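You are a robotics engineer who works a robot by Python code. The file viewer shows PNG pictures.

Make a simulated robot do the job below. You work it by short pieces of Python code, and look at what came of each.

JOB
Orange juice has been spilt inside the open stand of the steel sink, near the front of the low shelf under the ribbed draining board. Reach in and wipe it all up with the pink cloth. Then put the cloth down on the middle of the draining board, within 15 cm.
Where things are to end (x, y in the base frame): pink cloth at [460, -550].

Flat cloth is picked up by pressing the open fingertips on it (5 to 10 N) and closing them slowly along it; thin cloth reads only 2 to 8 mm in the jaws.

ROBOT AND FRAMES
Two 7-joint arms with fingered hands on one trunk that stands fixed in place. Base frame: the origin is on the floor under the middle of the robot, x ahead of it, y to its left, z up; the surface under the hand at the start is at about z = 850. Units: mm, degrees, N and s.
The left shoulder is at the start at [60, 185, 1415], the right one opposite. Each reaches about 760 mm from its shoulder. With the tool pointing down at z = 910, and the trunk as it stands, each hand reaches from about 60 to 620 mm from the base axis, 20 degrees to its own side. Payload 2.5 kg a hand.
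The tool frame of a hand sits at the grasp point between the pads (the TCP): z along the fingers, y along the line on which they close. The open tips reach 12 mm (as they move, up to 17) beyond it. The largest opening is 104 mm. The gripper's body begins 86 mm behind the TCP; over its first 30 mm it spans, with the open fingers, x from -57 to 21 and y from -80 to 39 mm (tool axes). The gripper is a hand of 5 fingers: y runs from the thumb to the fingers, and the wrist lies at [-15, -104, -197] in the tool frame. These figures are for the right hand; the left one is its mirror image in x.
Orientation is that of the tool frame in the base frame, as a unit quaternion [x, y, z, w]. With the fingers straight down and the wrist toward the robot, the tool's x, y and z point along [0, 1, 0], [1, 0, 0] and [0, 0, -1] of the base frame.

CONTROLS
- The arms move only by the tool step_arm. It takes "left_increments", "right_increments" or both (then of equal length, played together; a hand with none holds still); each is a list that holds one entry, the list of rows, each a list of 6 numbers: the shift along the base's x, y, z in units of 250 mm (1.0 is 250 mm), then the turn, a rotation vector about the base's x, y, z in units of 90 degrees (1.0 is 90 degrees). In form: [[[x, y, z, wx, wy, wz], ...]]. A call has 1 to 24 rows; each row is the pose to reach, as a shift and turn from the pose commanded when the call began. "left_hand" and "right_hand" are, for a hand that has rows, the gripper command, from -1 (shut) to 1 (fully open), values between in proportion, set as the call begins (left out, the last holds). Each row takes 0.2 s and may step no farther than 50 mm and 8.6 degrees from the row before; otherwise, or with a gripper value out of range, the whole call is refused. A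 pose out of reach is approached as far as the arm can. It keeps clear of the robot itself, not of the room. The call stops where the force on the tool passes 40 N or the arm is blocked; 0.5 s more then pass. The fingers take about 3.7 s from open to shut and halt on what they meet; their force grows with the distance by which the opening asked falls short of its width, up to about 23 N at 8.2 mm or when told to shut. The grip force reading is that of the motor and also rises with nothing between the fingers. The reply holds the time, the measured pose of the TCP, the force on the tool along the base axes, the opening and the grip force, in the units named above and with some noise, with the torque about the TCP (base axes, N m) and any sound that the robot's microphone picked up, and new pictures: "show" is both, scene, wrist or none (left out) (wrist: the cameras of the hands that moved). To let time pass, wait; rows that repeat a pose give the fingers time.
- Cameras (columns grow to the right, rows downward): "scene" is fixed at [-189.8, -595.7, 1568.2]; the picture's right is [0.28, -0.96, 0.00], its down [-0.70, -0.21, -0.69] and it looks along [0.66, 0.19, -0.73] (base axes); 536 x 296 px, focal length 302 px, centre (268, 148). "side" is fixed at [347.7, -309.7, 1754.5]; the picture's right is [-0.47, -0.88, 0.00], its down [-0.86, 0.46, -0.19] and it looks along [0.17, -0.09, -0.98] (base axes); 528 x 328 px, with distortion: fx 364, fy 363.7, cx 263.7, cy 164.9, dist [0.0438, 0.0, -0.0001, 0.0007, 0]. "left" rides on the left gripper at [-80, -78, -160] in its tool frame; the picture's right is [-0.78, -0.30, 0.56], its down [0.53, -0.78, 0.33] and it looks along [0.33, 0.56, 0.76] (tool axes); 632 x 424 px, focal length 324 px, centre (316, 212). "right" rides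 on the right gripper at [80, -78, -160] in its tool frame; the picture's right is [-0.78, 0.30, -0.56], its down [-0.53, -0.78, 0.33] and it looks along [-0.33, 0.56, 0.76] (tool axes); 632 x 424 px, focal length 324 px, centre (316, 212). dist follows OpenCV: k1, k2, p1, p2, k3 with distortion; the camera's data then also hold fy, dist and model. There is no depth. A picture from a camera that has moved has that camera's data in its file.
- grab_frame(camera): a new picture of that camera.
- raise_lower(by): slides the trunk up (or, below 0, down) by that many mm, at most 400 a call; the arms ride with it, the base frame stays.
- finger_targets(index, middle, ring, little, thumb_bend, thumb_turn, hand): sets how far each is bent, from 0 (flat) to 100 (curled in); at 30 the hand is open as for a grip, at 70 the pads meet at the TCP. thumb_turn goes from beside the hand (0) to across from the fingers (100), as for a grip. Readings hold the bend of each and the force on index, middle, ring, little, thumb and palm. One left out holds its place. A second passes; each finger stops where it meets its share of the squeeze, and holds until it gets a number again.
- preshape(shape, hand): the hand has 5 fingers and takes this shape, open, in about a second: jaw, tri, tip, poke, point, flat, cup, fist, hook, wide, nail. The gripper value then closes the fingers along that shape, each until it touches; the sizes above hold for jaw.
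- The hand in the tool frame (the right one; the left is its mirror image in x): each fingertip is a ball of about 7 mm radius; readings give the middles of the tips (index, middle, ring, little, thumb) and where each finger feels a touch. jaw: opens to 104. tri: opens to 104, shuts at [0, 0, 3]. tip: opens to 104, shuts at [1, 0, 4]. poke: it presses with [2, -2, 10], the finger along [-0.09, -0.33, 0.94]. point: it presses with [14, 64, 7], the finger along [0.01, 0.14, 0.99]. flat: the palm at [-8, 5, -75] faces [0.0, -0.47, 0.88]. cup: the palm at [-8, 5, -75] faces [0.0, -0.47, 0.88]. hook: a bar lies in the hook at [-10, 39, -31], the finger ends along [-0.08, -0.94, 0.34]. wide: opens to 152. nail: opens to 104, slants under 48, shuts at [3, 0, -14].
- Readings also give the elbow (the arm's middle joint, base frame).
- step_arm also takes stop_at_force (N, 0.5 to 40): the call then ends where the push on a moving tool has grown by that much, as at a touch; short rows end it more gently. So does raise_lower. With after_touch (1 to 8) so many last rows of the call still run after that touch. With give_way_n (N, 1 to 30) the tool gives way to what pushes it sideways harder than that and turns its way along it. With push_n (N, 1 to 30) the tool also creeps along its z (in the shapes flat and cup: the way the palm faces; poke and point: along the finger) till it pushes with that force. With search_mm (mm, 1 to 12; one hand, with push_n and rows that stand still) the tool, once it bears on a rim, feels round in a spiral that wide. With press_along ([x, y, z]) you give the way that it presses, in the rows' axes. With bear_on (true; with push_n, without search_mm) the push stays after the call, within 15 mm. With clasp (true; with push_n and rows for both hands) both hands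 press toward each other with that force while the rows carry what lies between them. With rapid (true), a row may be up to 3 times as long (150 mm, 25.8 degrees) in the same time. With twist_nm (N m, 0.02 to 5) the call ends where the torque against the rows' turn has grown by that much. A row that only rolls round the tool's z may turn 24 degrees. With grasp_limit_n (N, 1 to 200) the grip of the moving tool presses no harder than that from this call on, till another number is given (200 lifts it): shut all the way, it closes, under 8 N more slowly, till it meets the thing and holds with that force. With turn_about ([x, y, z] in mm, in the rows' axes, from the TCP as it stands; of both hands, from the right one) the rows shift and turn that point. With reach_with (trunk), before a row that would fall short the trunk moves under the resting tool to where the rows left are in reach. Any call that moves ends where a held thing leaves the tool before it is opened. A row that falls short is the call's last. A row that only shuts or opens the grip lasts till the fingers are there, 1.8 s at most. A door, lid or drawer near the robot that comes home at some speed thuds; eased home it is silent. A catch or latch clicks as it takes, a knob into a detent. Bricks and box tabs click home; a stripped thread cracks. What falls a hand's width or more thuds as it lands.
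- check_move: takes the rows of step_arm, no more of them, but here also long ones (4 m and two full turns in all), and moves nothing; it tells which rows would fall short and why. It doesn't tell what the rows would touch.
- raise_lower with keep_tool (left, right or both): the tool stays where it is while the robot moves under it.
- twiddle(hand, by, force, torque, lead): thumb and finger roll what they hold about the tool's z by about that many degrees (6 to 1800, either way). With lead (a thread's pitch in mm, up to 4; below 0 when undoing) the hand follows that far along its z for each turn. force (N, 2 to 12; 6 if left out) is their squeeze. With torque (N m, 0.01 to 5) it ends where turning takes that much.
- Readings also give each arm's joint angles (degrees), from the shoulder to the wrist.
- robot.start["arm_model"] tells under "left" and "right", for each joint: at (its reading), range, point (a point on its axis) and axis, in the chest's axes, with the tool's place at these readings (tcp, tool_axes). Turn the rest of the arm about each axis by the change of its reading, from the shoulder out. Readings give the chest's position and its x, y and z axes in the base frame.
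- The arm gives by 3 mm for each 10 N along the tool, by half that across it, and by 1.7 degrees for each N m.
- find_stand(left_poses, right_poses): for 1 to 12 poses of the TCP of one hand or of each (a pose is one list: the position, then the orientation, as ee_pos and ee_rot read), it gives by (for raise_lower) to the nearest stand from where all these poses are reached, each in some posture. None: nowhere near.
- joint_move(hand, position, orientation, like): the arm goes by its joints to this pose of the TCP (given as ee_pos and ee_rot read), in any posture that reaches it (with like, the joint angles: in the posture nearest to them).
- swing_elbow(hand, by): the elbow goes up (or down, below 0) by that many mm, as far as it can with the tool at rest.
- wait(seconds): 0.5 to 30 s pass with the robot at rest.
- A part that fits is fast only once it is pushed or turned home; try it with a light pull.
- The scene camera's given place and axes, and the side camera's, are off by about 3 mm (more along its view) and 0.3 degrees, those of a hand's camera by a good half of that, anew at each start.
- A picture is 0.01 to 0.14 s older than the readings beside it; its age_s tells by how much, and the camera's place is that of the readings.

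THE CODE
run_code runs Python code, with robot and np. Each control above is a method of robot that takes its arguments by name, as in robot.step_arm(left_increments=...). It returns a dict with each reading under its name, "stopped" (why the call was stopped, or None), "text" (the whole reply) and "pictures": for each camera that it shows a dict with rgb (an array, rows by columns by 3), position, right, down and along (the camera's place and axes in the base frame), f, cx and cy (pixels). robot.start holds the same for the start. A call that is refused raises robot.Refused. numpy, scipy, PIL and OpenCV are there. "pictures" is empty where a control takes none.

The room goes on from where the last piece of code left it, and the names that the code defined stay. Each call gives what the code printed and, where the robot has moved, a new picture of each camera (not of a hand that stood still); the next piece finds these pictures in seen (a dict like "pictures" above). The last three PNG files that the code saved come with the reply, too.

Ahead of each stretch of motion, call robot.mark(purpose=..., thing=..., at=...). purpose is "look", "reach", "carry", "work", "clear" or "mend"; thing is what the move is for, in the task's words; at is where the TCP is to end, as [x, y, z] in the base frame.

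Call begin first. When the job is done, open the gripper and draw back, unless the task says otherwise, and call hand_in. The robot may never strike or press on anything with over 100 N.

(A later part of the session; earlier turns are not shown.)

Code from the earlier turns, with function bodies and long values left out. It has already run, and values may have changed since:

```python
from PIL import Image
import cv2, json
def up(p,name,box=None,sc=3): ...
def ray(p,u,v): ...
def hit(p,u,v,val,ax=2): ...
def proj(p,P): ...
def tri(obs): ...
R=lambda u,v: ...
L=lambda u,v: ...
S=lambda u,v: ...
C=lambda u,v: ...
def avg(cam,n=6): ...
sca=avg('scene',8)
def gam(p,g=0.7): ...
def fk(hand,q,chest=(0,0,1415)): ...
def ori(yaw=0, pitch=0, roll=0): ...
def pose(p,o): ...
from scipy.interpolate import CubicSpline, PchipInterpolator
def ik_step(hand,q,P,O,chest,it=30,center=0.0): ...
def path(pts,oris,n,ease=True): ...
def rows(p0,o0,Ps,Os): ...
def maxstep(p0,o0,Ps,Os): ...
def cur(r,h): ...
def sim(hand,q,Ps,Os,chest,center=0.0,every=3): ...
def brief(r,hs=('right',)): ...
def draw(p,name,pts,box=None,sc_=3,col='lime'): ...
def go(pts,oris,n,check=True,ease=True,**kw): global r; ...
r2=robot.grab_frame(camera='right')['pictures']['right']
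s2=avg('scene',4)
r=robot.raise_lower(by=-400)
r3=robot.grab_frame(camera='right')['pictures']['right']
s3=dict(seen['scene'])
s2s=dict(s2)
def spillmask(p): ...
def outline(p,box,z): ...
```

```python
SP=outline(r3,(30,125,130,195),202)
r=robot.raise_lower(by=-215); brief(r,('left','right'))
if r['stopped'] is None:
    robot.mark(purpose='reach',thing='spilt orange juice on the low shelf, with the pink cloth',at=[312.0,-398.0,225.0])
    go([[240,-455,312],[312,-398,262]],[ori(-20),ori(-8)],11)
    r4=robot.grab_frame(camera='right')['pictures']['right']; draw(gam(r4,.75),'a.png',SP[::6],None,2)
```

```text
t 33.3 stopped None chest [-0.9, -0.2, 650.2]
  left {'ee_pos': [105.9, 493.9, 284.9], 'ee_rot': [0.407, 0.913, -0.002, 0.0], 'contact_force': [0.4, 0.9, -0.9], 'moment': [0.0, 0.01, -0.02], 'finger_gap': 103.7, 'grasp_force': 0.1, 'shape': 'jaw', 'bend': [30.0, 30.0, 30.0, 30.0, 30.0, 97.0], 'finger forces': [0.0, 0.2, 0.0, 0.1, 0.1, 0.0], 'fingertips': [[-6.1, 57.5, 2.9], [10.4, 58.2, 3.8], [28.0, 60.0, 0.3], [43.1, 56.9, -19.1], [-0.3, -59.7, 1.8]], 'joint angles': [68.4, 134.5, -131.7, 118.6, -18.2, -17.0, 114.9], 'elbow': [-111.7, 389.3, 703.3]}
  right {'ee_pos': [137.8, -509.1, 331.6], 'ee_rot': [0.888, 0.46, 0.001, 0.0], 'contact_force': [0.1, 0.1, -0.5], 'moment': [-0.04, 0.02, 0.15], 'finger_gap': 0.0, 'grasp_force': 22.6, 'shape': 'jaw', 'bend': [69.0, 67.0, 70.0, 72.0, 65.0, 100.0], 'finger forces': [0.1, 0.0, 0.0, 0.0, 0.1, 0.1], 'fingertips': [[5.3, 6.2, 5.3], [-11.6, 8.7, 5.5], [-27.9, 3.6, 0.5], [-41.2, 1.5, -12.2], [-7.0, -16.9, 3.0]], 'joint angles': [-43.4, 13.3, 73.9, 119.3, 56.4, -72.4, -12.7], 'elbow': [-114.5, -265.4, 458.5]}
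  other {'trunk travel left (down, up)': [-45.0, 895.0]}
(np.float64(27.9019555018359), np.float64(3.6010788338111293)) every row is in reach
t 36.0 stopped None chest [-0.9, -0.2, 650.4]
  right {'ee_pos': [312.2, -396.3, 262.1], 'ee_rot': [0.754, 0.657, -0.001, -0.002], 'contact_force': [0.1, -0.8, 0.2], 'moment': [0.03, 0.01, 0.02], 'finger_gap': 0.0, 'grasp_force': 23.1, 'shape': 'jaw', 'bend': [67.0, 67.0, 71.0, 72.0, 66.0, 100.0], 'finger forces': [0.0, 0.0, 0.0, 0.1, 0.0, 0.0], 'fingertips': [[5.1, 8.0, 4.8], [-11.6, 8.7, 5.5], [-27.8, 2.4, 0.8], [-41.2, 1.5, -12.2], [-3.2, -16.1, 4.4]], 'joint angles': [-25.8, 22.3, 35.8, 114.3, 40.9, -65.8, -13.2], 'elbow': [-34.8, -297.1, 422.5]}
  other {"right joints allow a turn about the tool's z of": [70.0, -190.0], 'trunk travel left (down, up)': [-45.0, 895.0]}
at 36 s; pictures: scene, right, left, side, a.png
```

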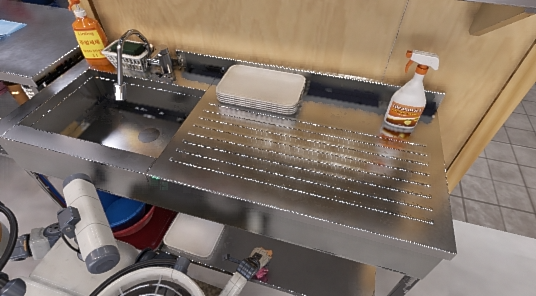

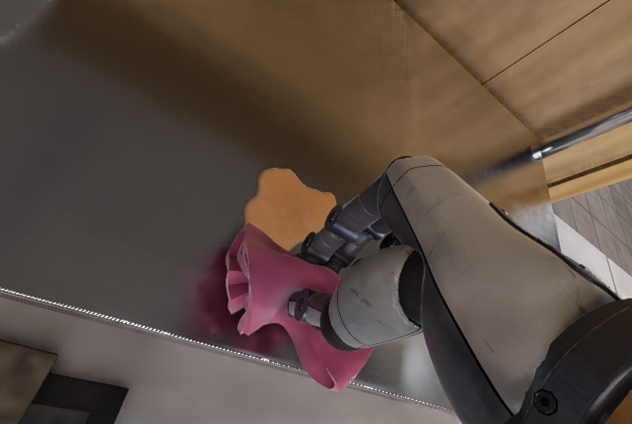

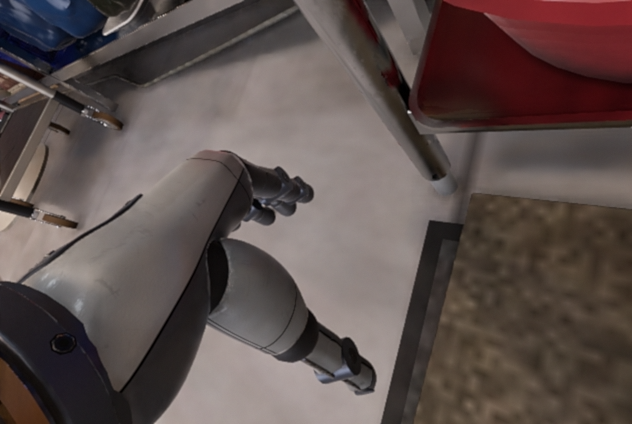

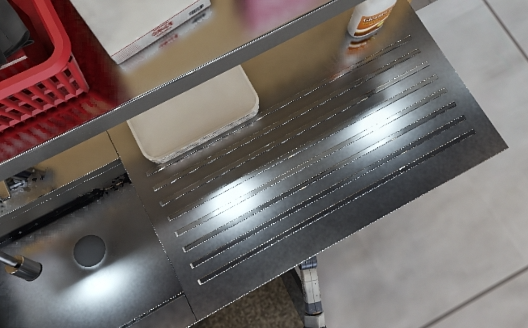

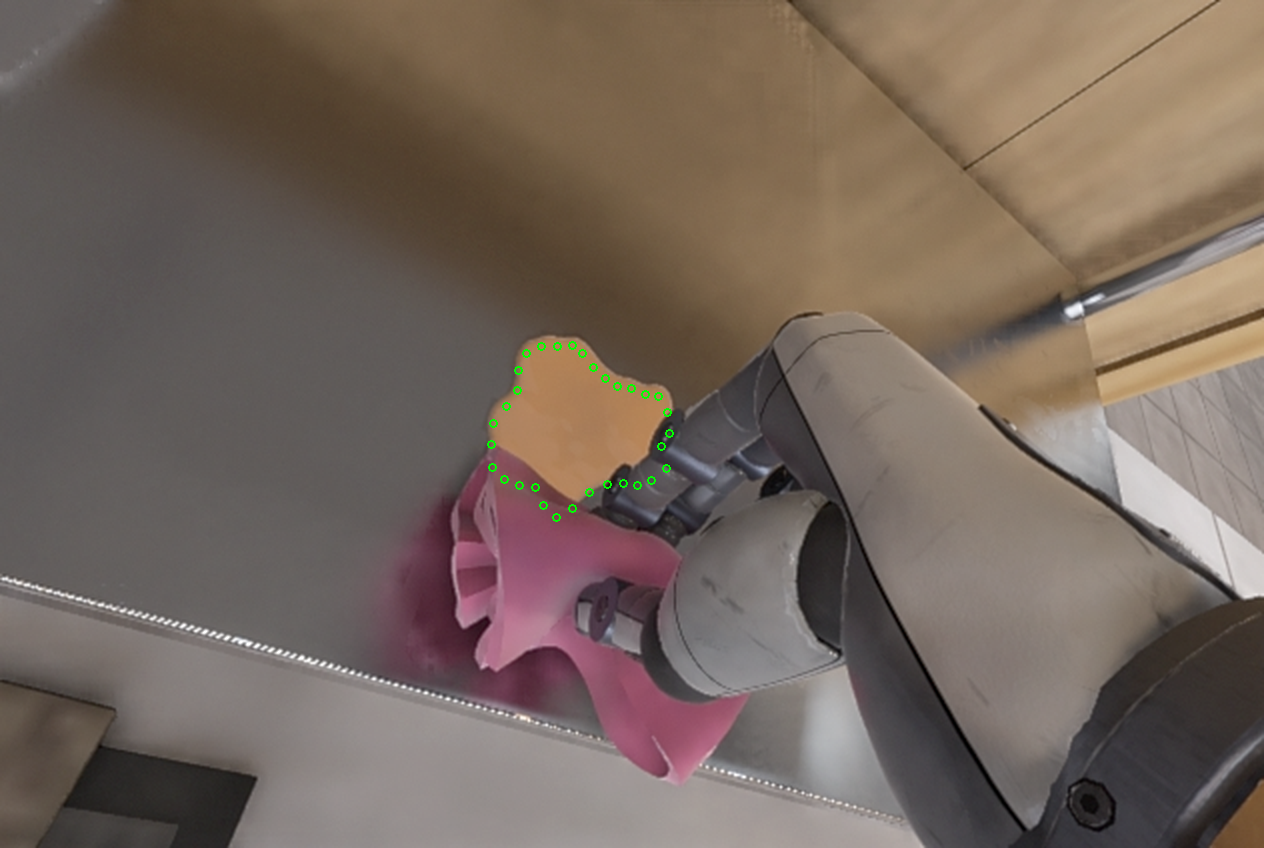

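```python
dz=[-5*i for i in range(1,11)]
r=robot.step_arm(right_increments=[[[min(8,-d/3)/250,0,d/250,0,0,0] for d in dz]],stop_at_force=3); brief(r)
r5=robot.grab_frame(camera='right')['pictures']['right']; draw(gam(r5,.75),'a.png',SP[::6],(130,100,450,424),3)
if r['stopped'] and r['right_ee_pos'][2]<240:
    robot.mark(purpose='work',thing='wipe up the orange juice with the pink cloth',at=[455.0,-398.0,float(r['right_ee_pos'][2])])
    xs=[0,0,3,8]+list(np.linspace(16,128,15))+[133,135]
    r=robot.step_arm(right_increments=[[[x/250,0,0,0,0,0] for x in xs]],push_n=5); brief(r)
    r6=robot.grab_frame(camera='right')['pictures']['right']; draw(gam(r6,.75),'b.png',SP[::6],None,2)
```

```text
t 38.1 stopped stopped in row 8 (right hand): the force on the tool changed by as much as was asked; the commanded pose now lies on the row's line, as far along as the tool got chest [-0.9, -0.2, 650.3]
  right {'ee_pos': [320.6, -398.3, 231.5], 'ee_rot': [0.755, 0.656, 0.0, -0.001], 'contact_force': [1.5, 0.0, 1.7], 'moment': [-0.06, 0.0, 0.02], 'finger_gap': 0.0, 'grasp_force': 22.8, 'shape': 'jaw', 'bend': [68.0, 67.0, 71.0, 72.0, 66.0, 100.0], 'finger forces': [0.0, 0.1, 0.0, 0.0, 0.1, 0.1], 'fingertips': [[5.1, 8.0, 4.8], [-11.0, 9.0, 6.3], [-27.8, 2.4, 0.8], [-41.2, 1.5, -12.2], [-2.2, -16.0, 4.3]], 'joint angles': [-23.6, 21.5, 32.5, 107.9, 39.3, -60.6, -15.5], 'elbow': [-23.7, -292.5, 415.4]}
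  other {"right joints allow a turn about the tool's z of": [50.0, -180.0], 'trunk travel left (down, up)': [-46.0, 894.0], 'stopped in row 8 (right hand)': "the force on the tool changed by as much as was asked; the commanded pose now lies on the row's line, as far along as the tool got"}
t 42.6 stopped None chest [-1.0, -0.1, 650.4]
  right {'ee_pos': [453.9, -397.8, 229.2], 'ee_rot': [0.754, 0.657, 0.0, -0.001], 'contact_force': [-2.0, 0.1, 5.6], 'moment': [0.02, -0.02, 0.03], 'finger_gap': 0.0, 'grasp_force': 23.2, 'shape': 'jaw', 'bend': [68.0, 67.0, 71.0, 72.0, 66.0, 100.0], 'finger forces': [0.0, 0.0, 0.0, 0.1, 0.0, 0.1], 'fingertips': [[5.1, 8.0, 4.8], [-11.0, 9.0, 6.3], [-27.8, 2.4, 0.8], [-41.2, 1.5, -12.2], [-2.2, -16.0, 4.3]], 'joint angles': [6.2, 26.1, 16.9, 83.0, 30.1, -60.7, -11.9], 'elbow': [105.4, -311.2, 415.5]}
  other {"right joints allow a turn about the tool's z of": [130.0, -70.0], 'trunk travel left (down, up)': [-46.0, 894.0]}
at 43 s; pictures: scene, right, side, a.png, b.png
```

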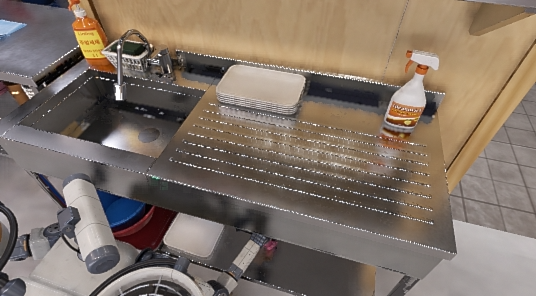

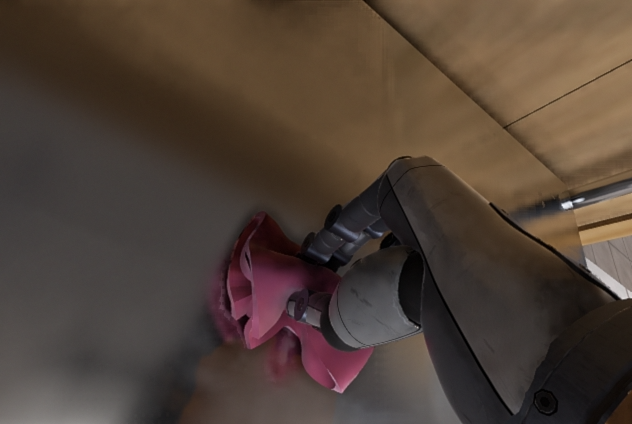

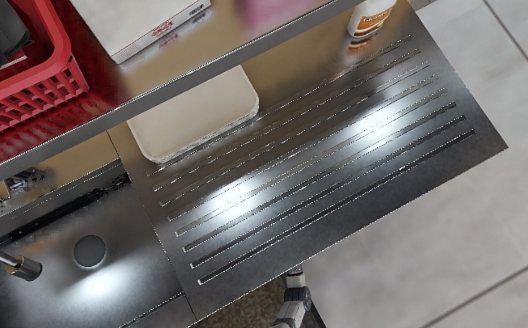

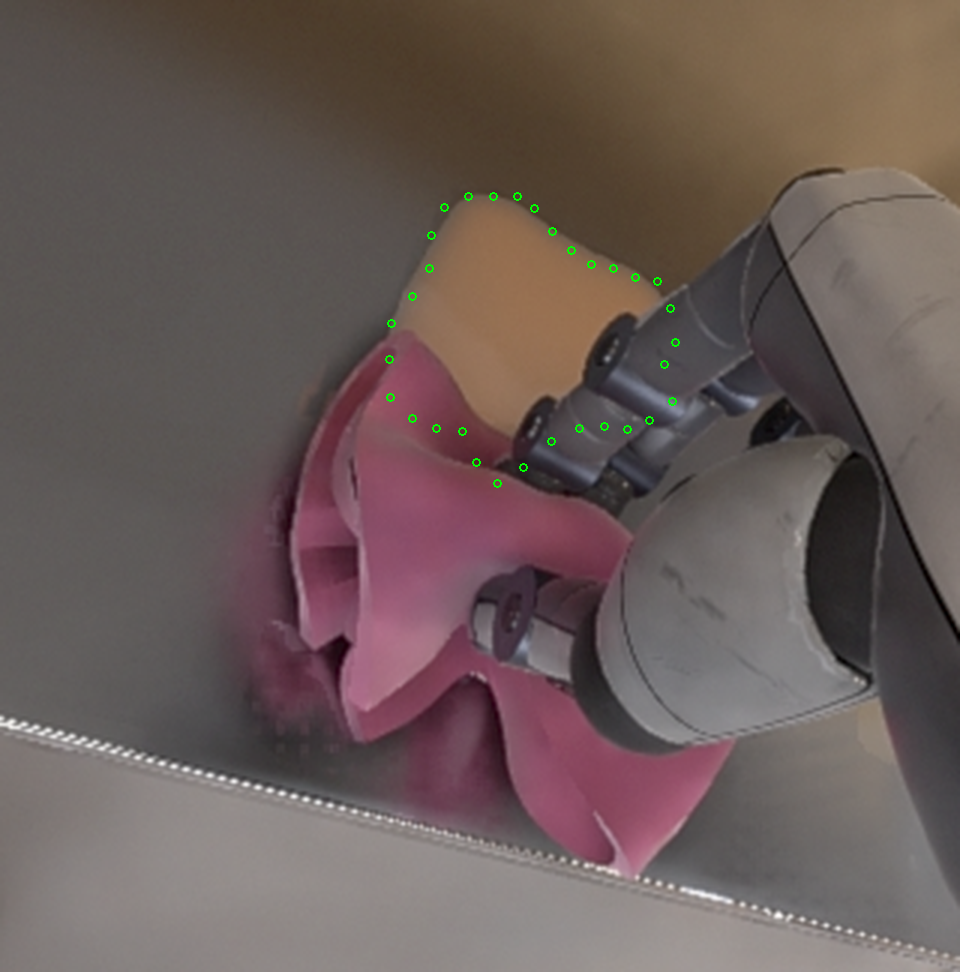

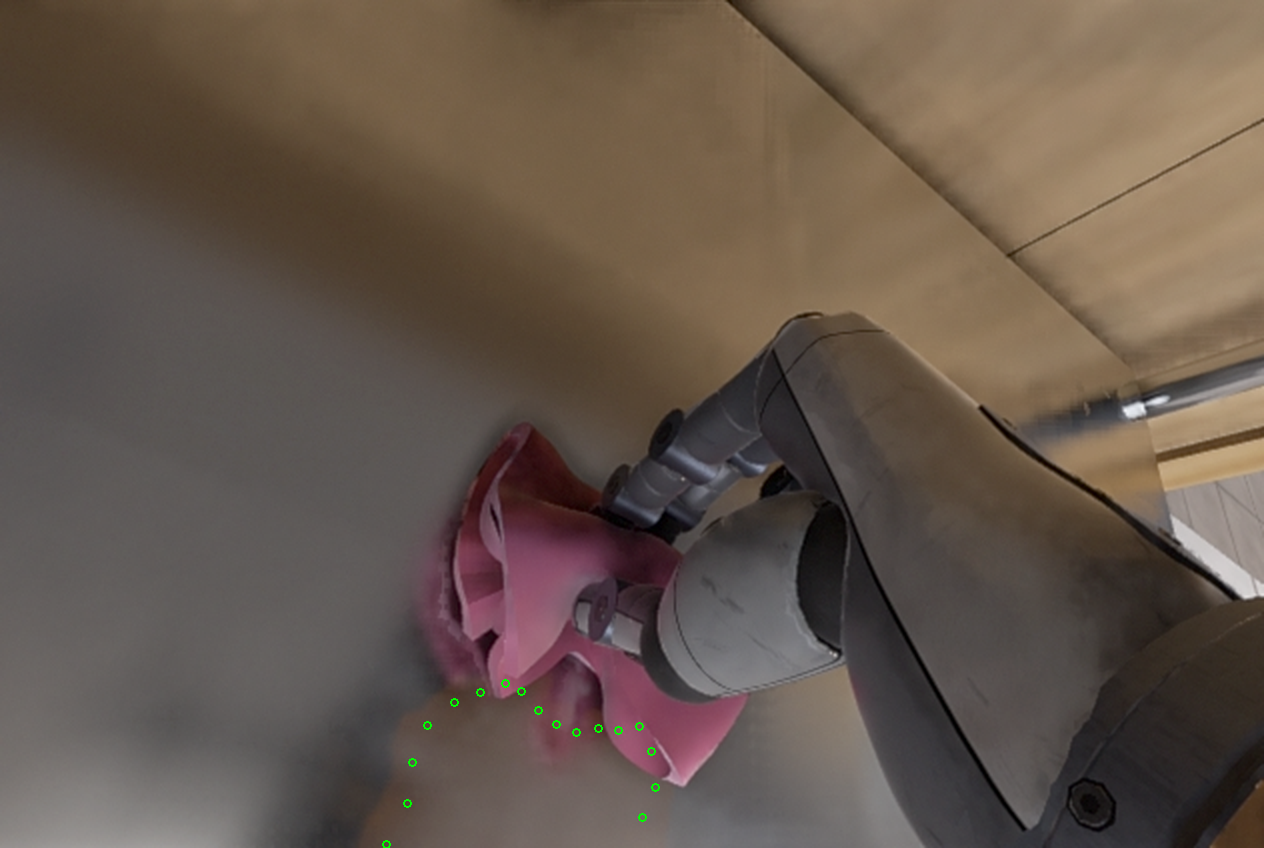

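```python
def wipe(way,step=11,push=6):
    global r
    p0,_=cur(r,'right'); W=np.vstack([p0[:2],way]).astype(float)
    d=np.r_[0,np.cumsum(np.linalg.norm(np.diff(W,axis=0),axis=1))]
    n=int(np.ceil(d[-1]/step)); XY=PchipInterpolator(d,W)(np.linspace(0,d[-1],n+1))
    k=int(np.ceil(n/24)); idx=np.array_split(np.arange(1,n+1),k)
    for ii in idx:
        b=XY[ii[0]-1]
        r=robot.step_arm(right_increments=[[[float((XY[i,0]-b[0])/250),float((XY[i,1]-b[1])/250),0,0,0,0] for i in ii]],push_n=push)
        print(r['clock'],r['stopped'],r['right_ee_pos'],r['right_contact_force'],r['right_elbow'],r['right_fingertips'][4])
        if r['stopped']: break
def topview(p,name,z=205,xr=(270,520),yr=(-530,-280),k=3,g=.7):
    xs=np.arange(xr[1],xr[0],-1/k); ys=np.arange(yr[1],yr[0],-1/k)
    X,Y=np.meshgrid(xs,ys,indexing='ij'); D=np.stack([X,Y,np.full_like(X,z)],-1)-p['position']
    zc=D@p['along']; u=p['cx']+p['f']*(D@p['right'])/zc-.5; v=p['cy']+p['f']*(D@p['down'])/zc-.5
    im=cv2.remap(np.array(gam(p,g)['rgb'],np.float32),u.astype(np.float32),v.astype(np.float32),cv2.INTER_CUBIC)
    e=np.clip(128+(im[...,0]-im[...,2])*5,0,255); im=np.clip(im,0,255).astype(np.uint8)
    e=np.dstack([e]*3).astype(np.uint8)
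    for P in SP[::5]:
        for a in (im,e): cv2.circle(a,(int((yr[1]-P[1])*k),int((xr[1]-P[0])*k)),1,(0,255,0),-1)
    Image.fromarray(np.hstack([im,e])).save(name)
robot.mark(purpose='work',thing='wipe up the orange juice with the pink cloth',at=[455.0,-418.0,229.0])
wipe([[445,-383],[420,-378],[345,-378],[325,-385],[320,-398],[325,-411],[345,-418],[455,-418]],step=10)
r7=avg('right',4); draw(gam(r7,.75),'a.png',SP[::6],None,2); topview(r7,'b.png')
```

```text
46.1 None [324.0, -393.0, 229.1] [1.4, 2.0, 5.8] [-23.0, -299.3, 418.1] [-2.2, -16.0, 4.3]
49.5 None [456.2, -419.1, 228.9] [-1.6, -0.7, 5.8] [107.2, -325.9, 424.7] [-2.2, -16.0, 4.3]
at 49 s; pictures: scene, right, side, a.png, b.png
```

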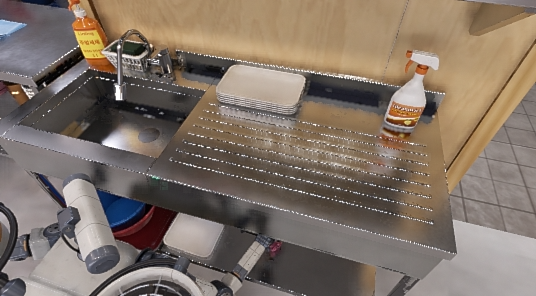

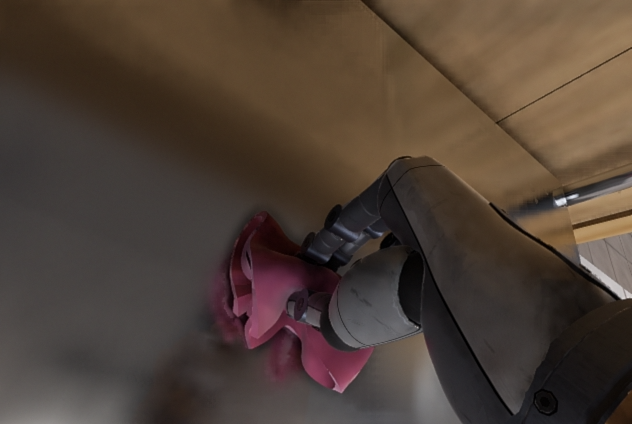

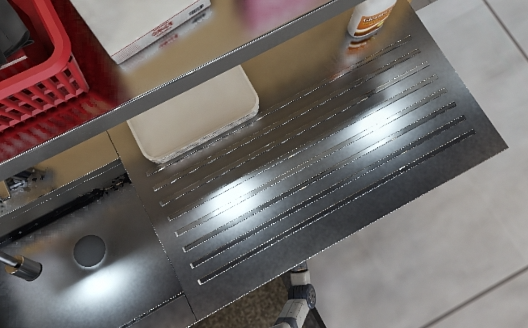

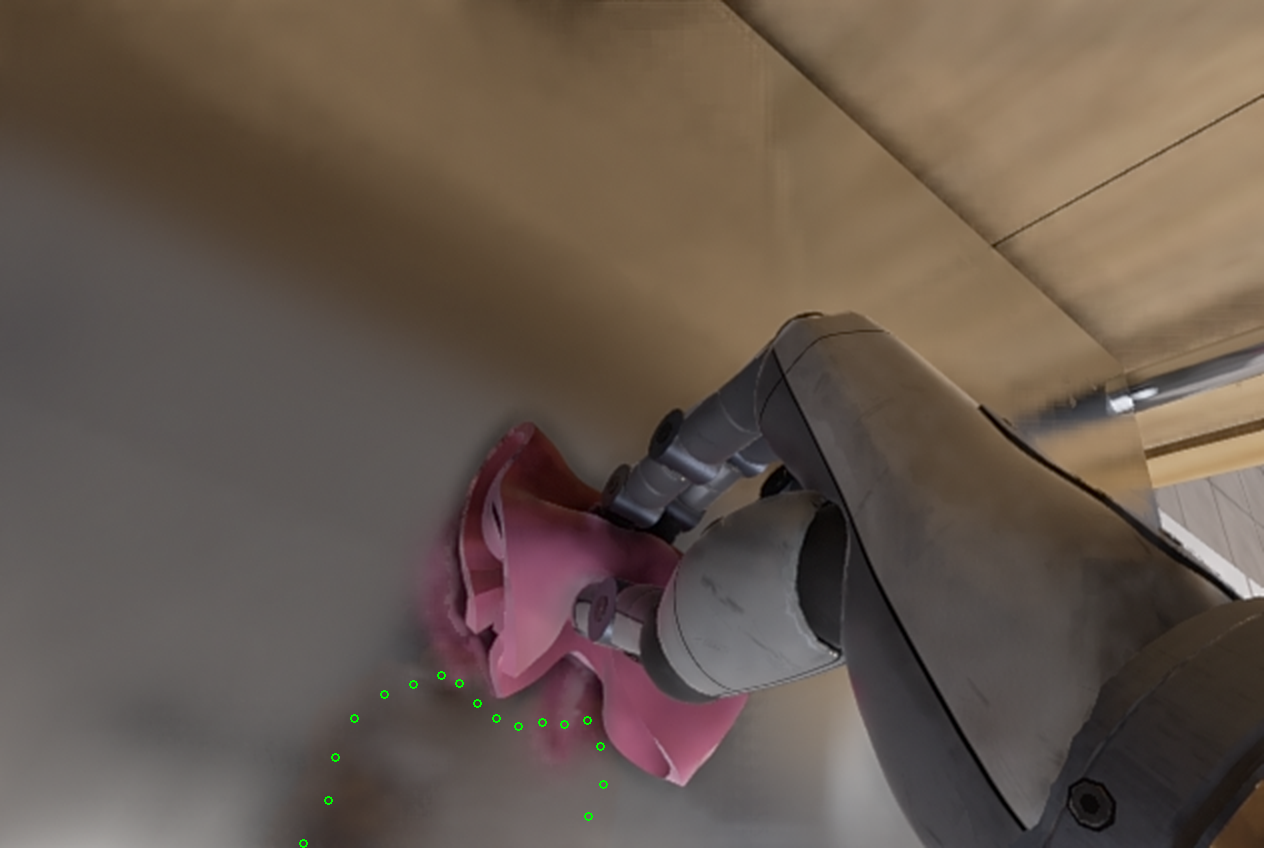

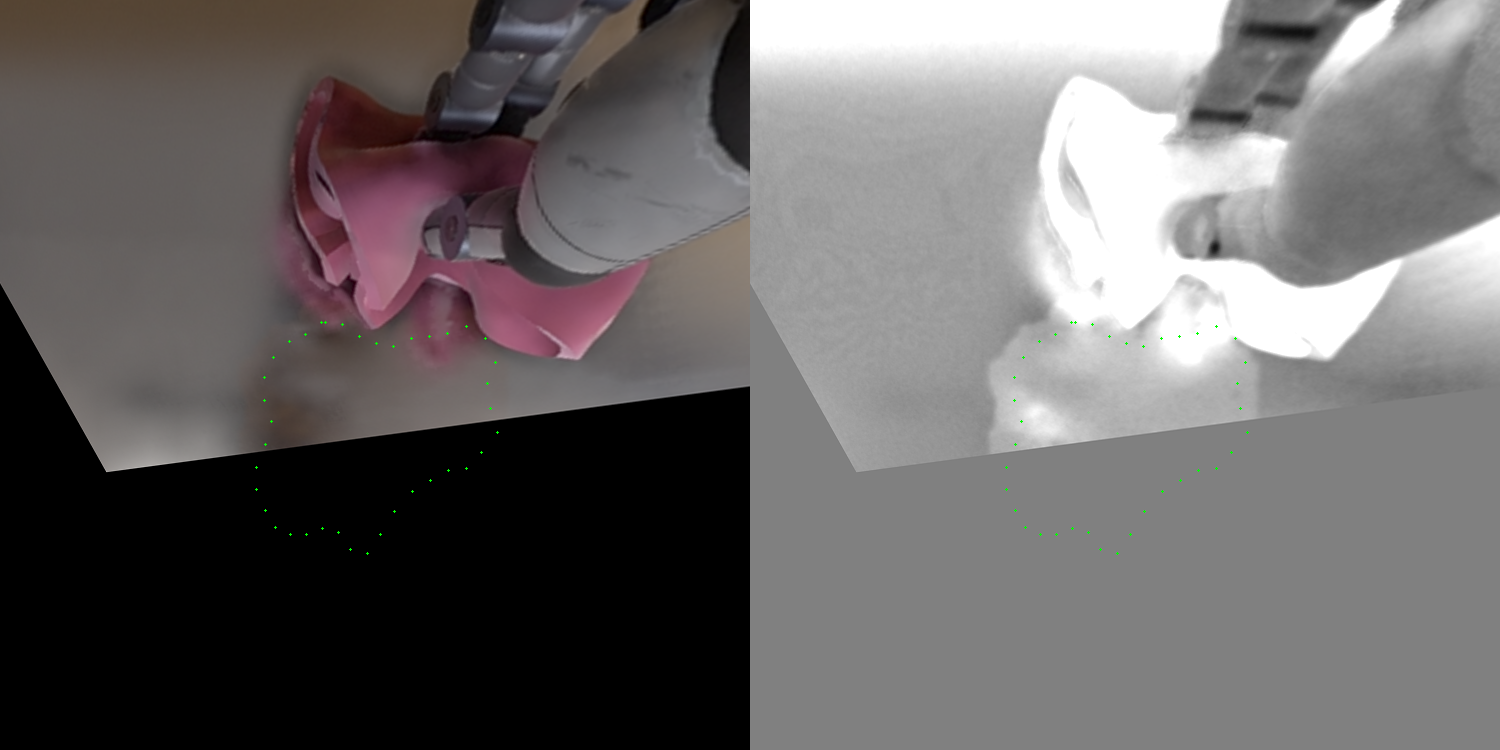

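```python
robot.mark(purpose='work',thing='wipe up the orange juice with the pink cloth',at=[308.0,-424.0,229.0])
wipe([[450,-388],[425,-370],[345,-370],[322,-374],[317,-384],[322,-393],[345,-397],[425,-397],[442,-402],[446,-411],[442,-420],[425,-424],[308,-424]],step=10,push=7)
r8=avg('right',4); draw(gam(r8,.75),'a.png',SP[::6],None,2); topview(r8,'b.png')
```

```text
54.7 None [370.2, -396.8, 228.4] [-3.1, -1.0, 7.5] [12.0, -320.2, 419.0] [-2.2, -16.0, 4.3]
59.7 None [309.8, -423.3, 229.2] [2.4, -0.1, 6.8] [-39.1, -324.9, 441.7] [-2.2, -16.0, 4.3]
at 60 s; pictures: scene, right, side, a.png, b.png
```

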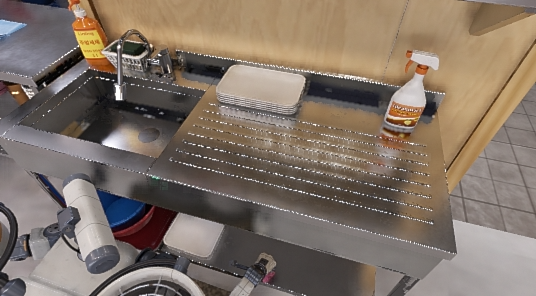

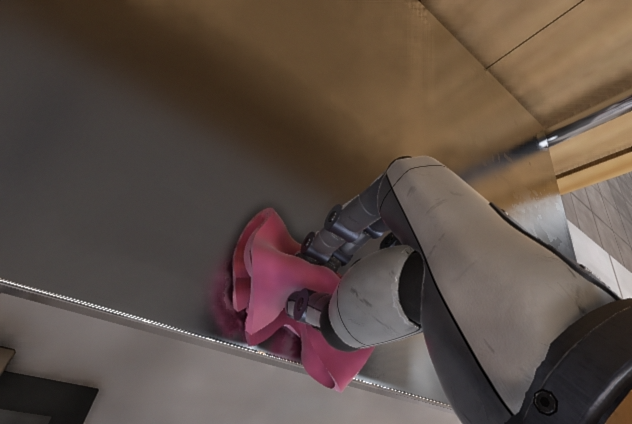

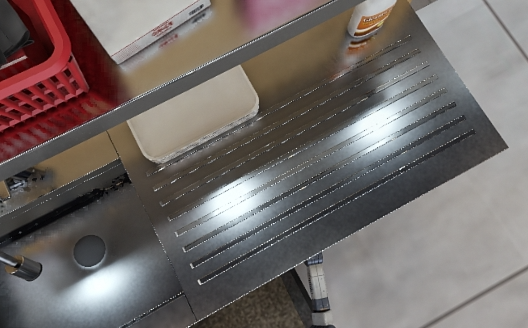

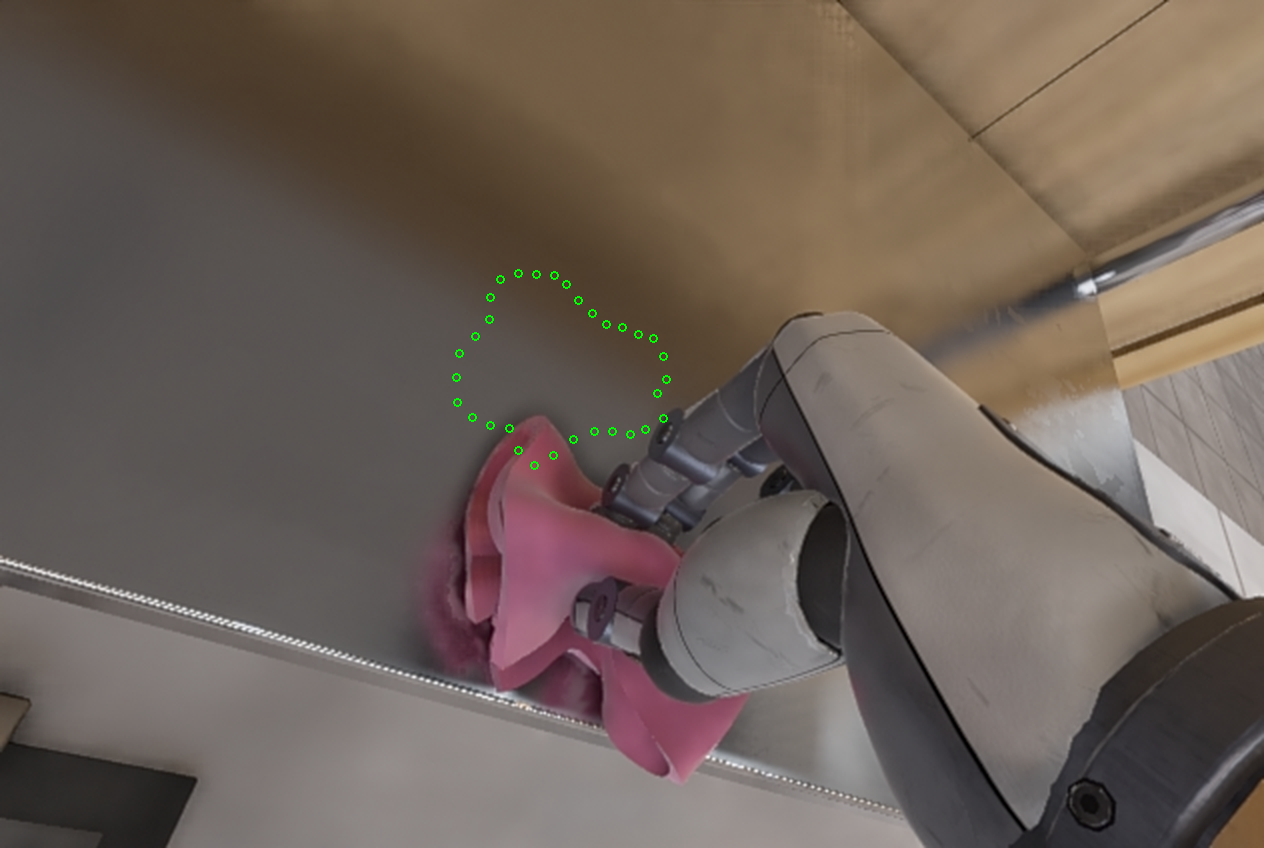

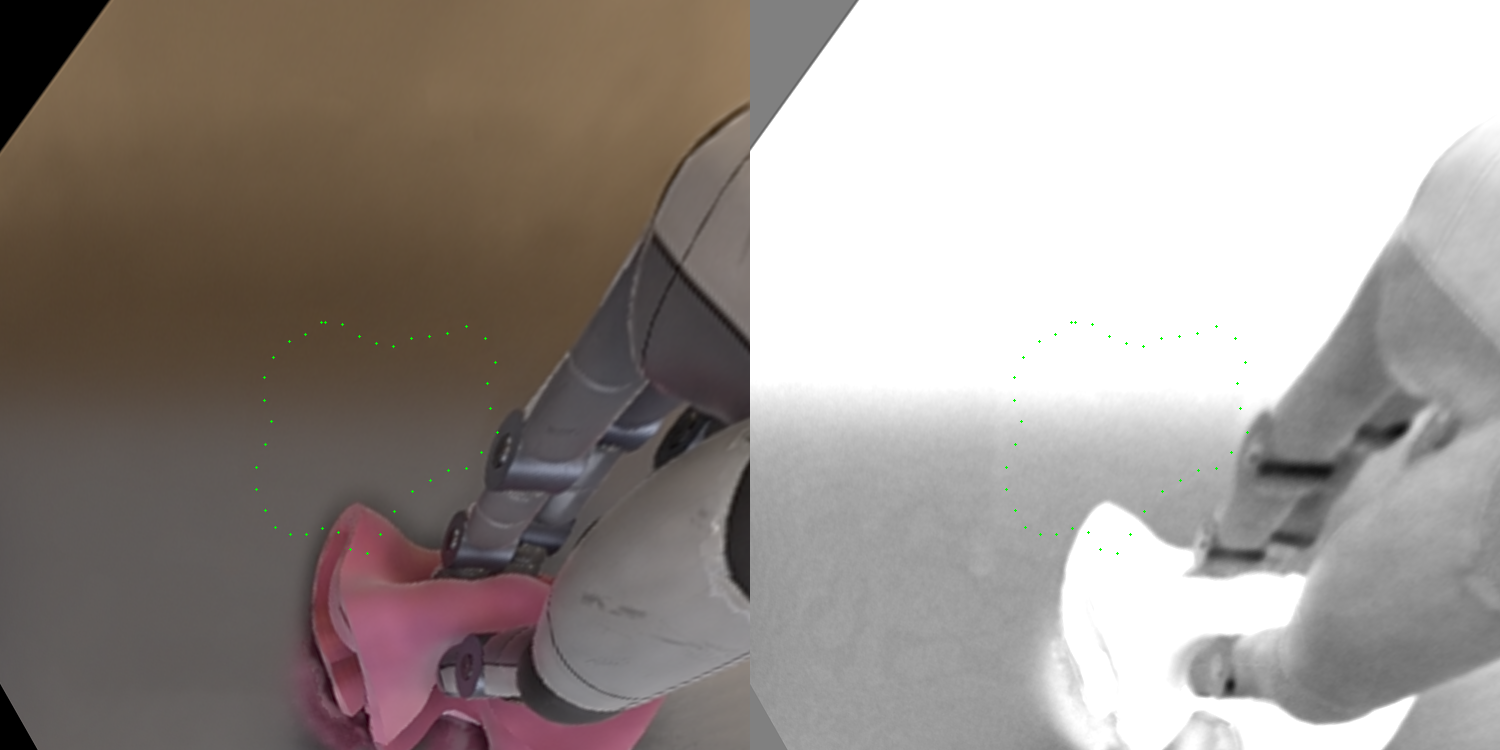

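```python
def resid(p,name,z=205,xr=(270,520),yr=(-530,-280),k=3,gain=20):
    xs=np.arange(xr[1],xr[0],-1/k); ys=np.arange(yr[1],yr[0],-1/k)
    X,Y=np.meshgrid(xs,ys,indexing='ij'); D=np.stack([X,Y,np.full_like(X,z)],-1)-p['position']
    zc=D@p['along']; u=p['cx']+p['f']*(D@p['right'])/zc-.5; v=p['cy']+p['f']*(D@p['down'])/zc-.5
    im=cv2.remap(np.array(p['rgb'],np.float32),u.astype(np.float32),v.astype(np.float32),cv2.INTER_LINEAR)
    im=cv2.GaussianBlur(im,(0,0),2)
    out=[]
    for ch,g in ((im[...,0]-im[...,2],gain),(im.mean(2),gain/2)):
        e=ch-np.median(ch[:,40:180],axis=1,keepdims=True)
        e=np.dstack([np.clip(128+e*g,0,255)]*3).astype(np.uint8)
        for P in SP[::8]: cv2.circle(e,(int((yr[1]-P[1])*k),int((xr[1]-P[0])*k)),1,(0,255,0),-1)
        out.append(e)
    Image.fromarray(np.hstack(out)).save(name)
r8=avg('right',8); resid(r8,'a.png')
```

```text
at 60 s; pictures: a.png
```

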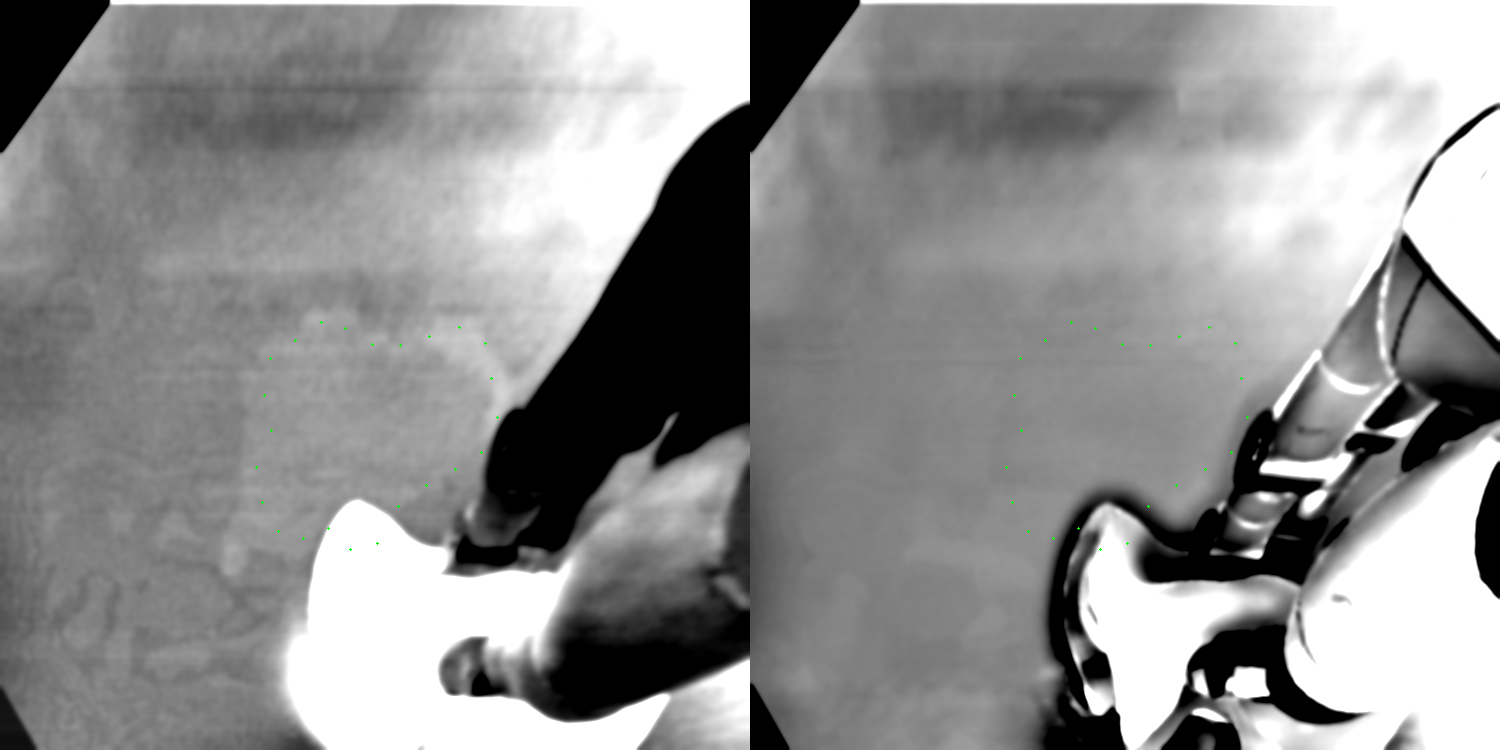

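```python
robot.mark(purpose='work',thing='wipe up the last film of orange juice with the pink cloth',at=[308.0,-368.0,229.0])
wipe([[335,-430],[425,-430],[442,-426],[446,-419],[442,-412],[425,-409],[340,-409],[322,-406],[318,-399],[322,-392],[340,-389],[425,-389],[442,-386],[446,-379],[442,-372],[425,-368],[308,-368]],step=11.8,push=7)
r9=avg('right',8); resid(r9,'a.png',yr=(-490,-240))
```

```text
64.9 None [318.1, -400.1, 226.3] [0.9, -1.4, 7.6] [-37.8, -317.0, 437.4] [-2.2, -16.0, 4.3]
70.3 None [307.6, -368.5, 228.1] [1.1, -0.1, 7.3] [-54.4, -311.8, 438.0] [-2.2, -16.0, 4.3]
at 70 s; pictures: scene, right, side, a.png
```

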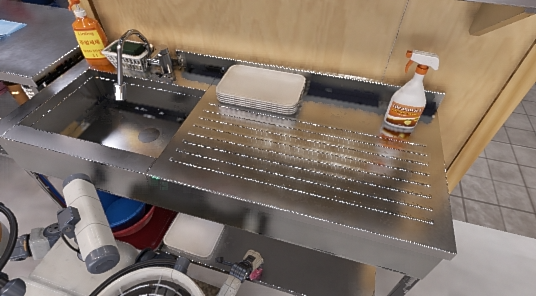

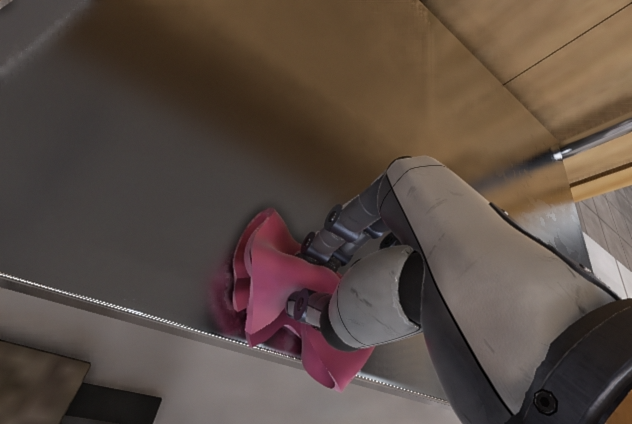

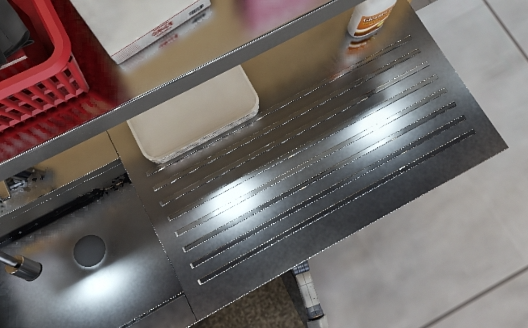

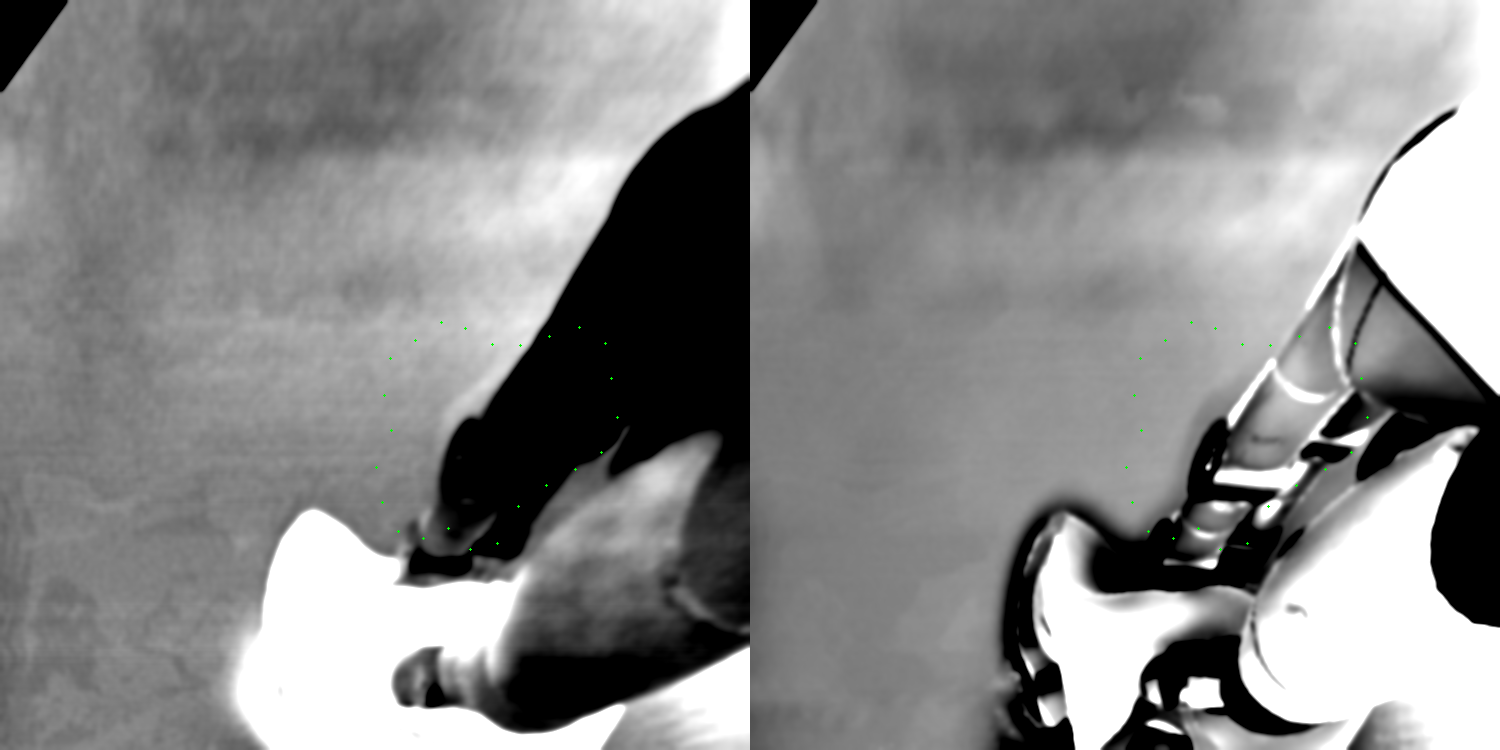

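```python
robot.mark(purpose='carry',thing='pink cloth out of the stand, toward the draining board',at=[140.0,-510.0,335.0])
go([[298,-382,266],[235,-448,312],[140,-510,335]],[ori(-10),ori(-21),ori(-35)],12)
r10=avg('right',8); resid(r10,'a.png'); up(gam(r10,.75),'b.png',None,2)
s10=avg('scene',4); up(gam(s10,.8),'c.png',(140,180,440,296),5)
```

```text
(np.float64(30.691778754763813), np.float64(3.484627298428654)) every row is in reach
t 73.0 stopped None chest [-0.9, -0.2, 650.4]
  right {'ee_pos': [137.1, -508.5, 333.2], 'ee_rot': [0.887, 0.462, 0.0, -0.003], 'contact_force': [0.3, -0.1, -0.2], 'moment': [-0.01, 0.02, 0.07], 'finger_gap': 0.0, 'grasp_force': 22.3, 'shape': 'jaw', 'bend': [68.0, 67.0, 71.0, 72.0, 66.0, 100.0], 'finger forces': [0.0, 0.0, 0.1, 0.0, 0.1, 0.0], 'fingertips': [[5.1, 8.0, 4.8], [-12.0, 8.8, 5.5], [-28.4, 3.0, 0.7], [-41.2, 1.5, -12.2], [-4.8, -16.4, 3.4]], 'joint angles': [-47.8, 14.9, 72.2, 119.4, 58.0, -69.1, -9.7], 'elbow': [-124.2, -273.6, 476.4]}
  other {"right joints allow a turn about the tool's z of": [260.0, -190.0], 'trunk travel left (down, up)': [-46.0, 894.0]}
at 73 s; pictures: scene, right, side, a.png, b.png, c.png
```

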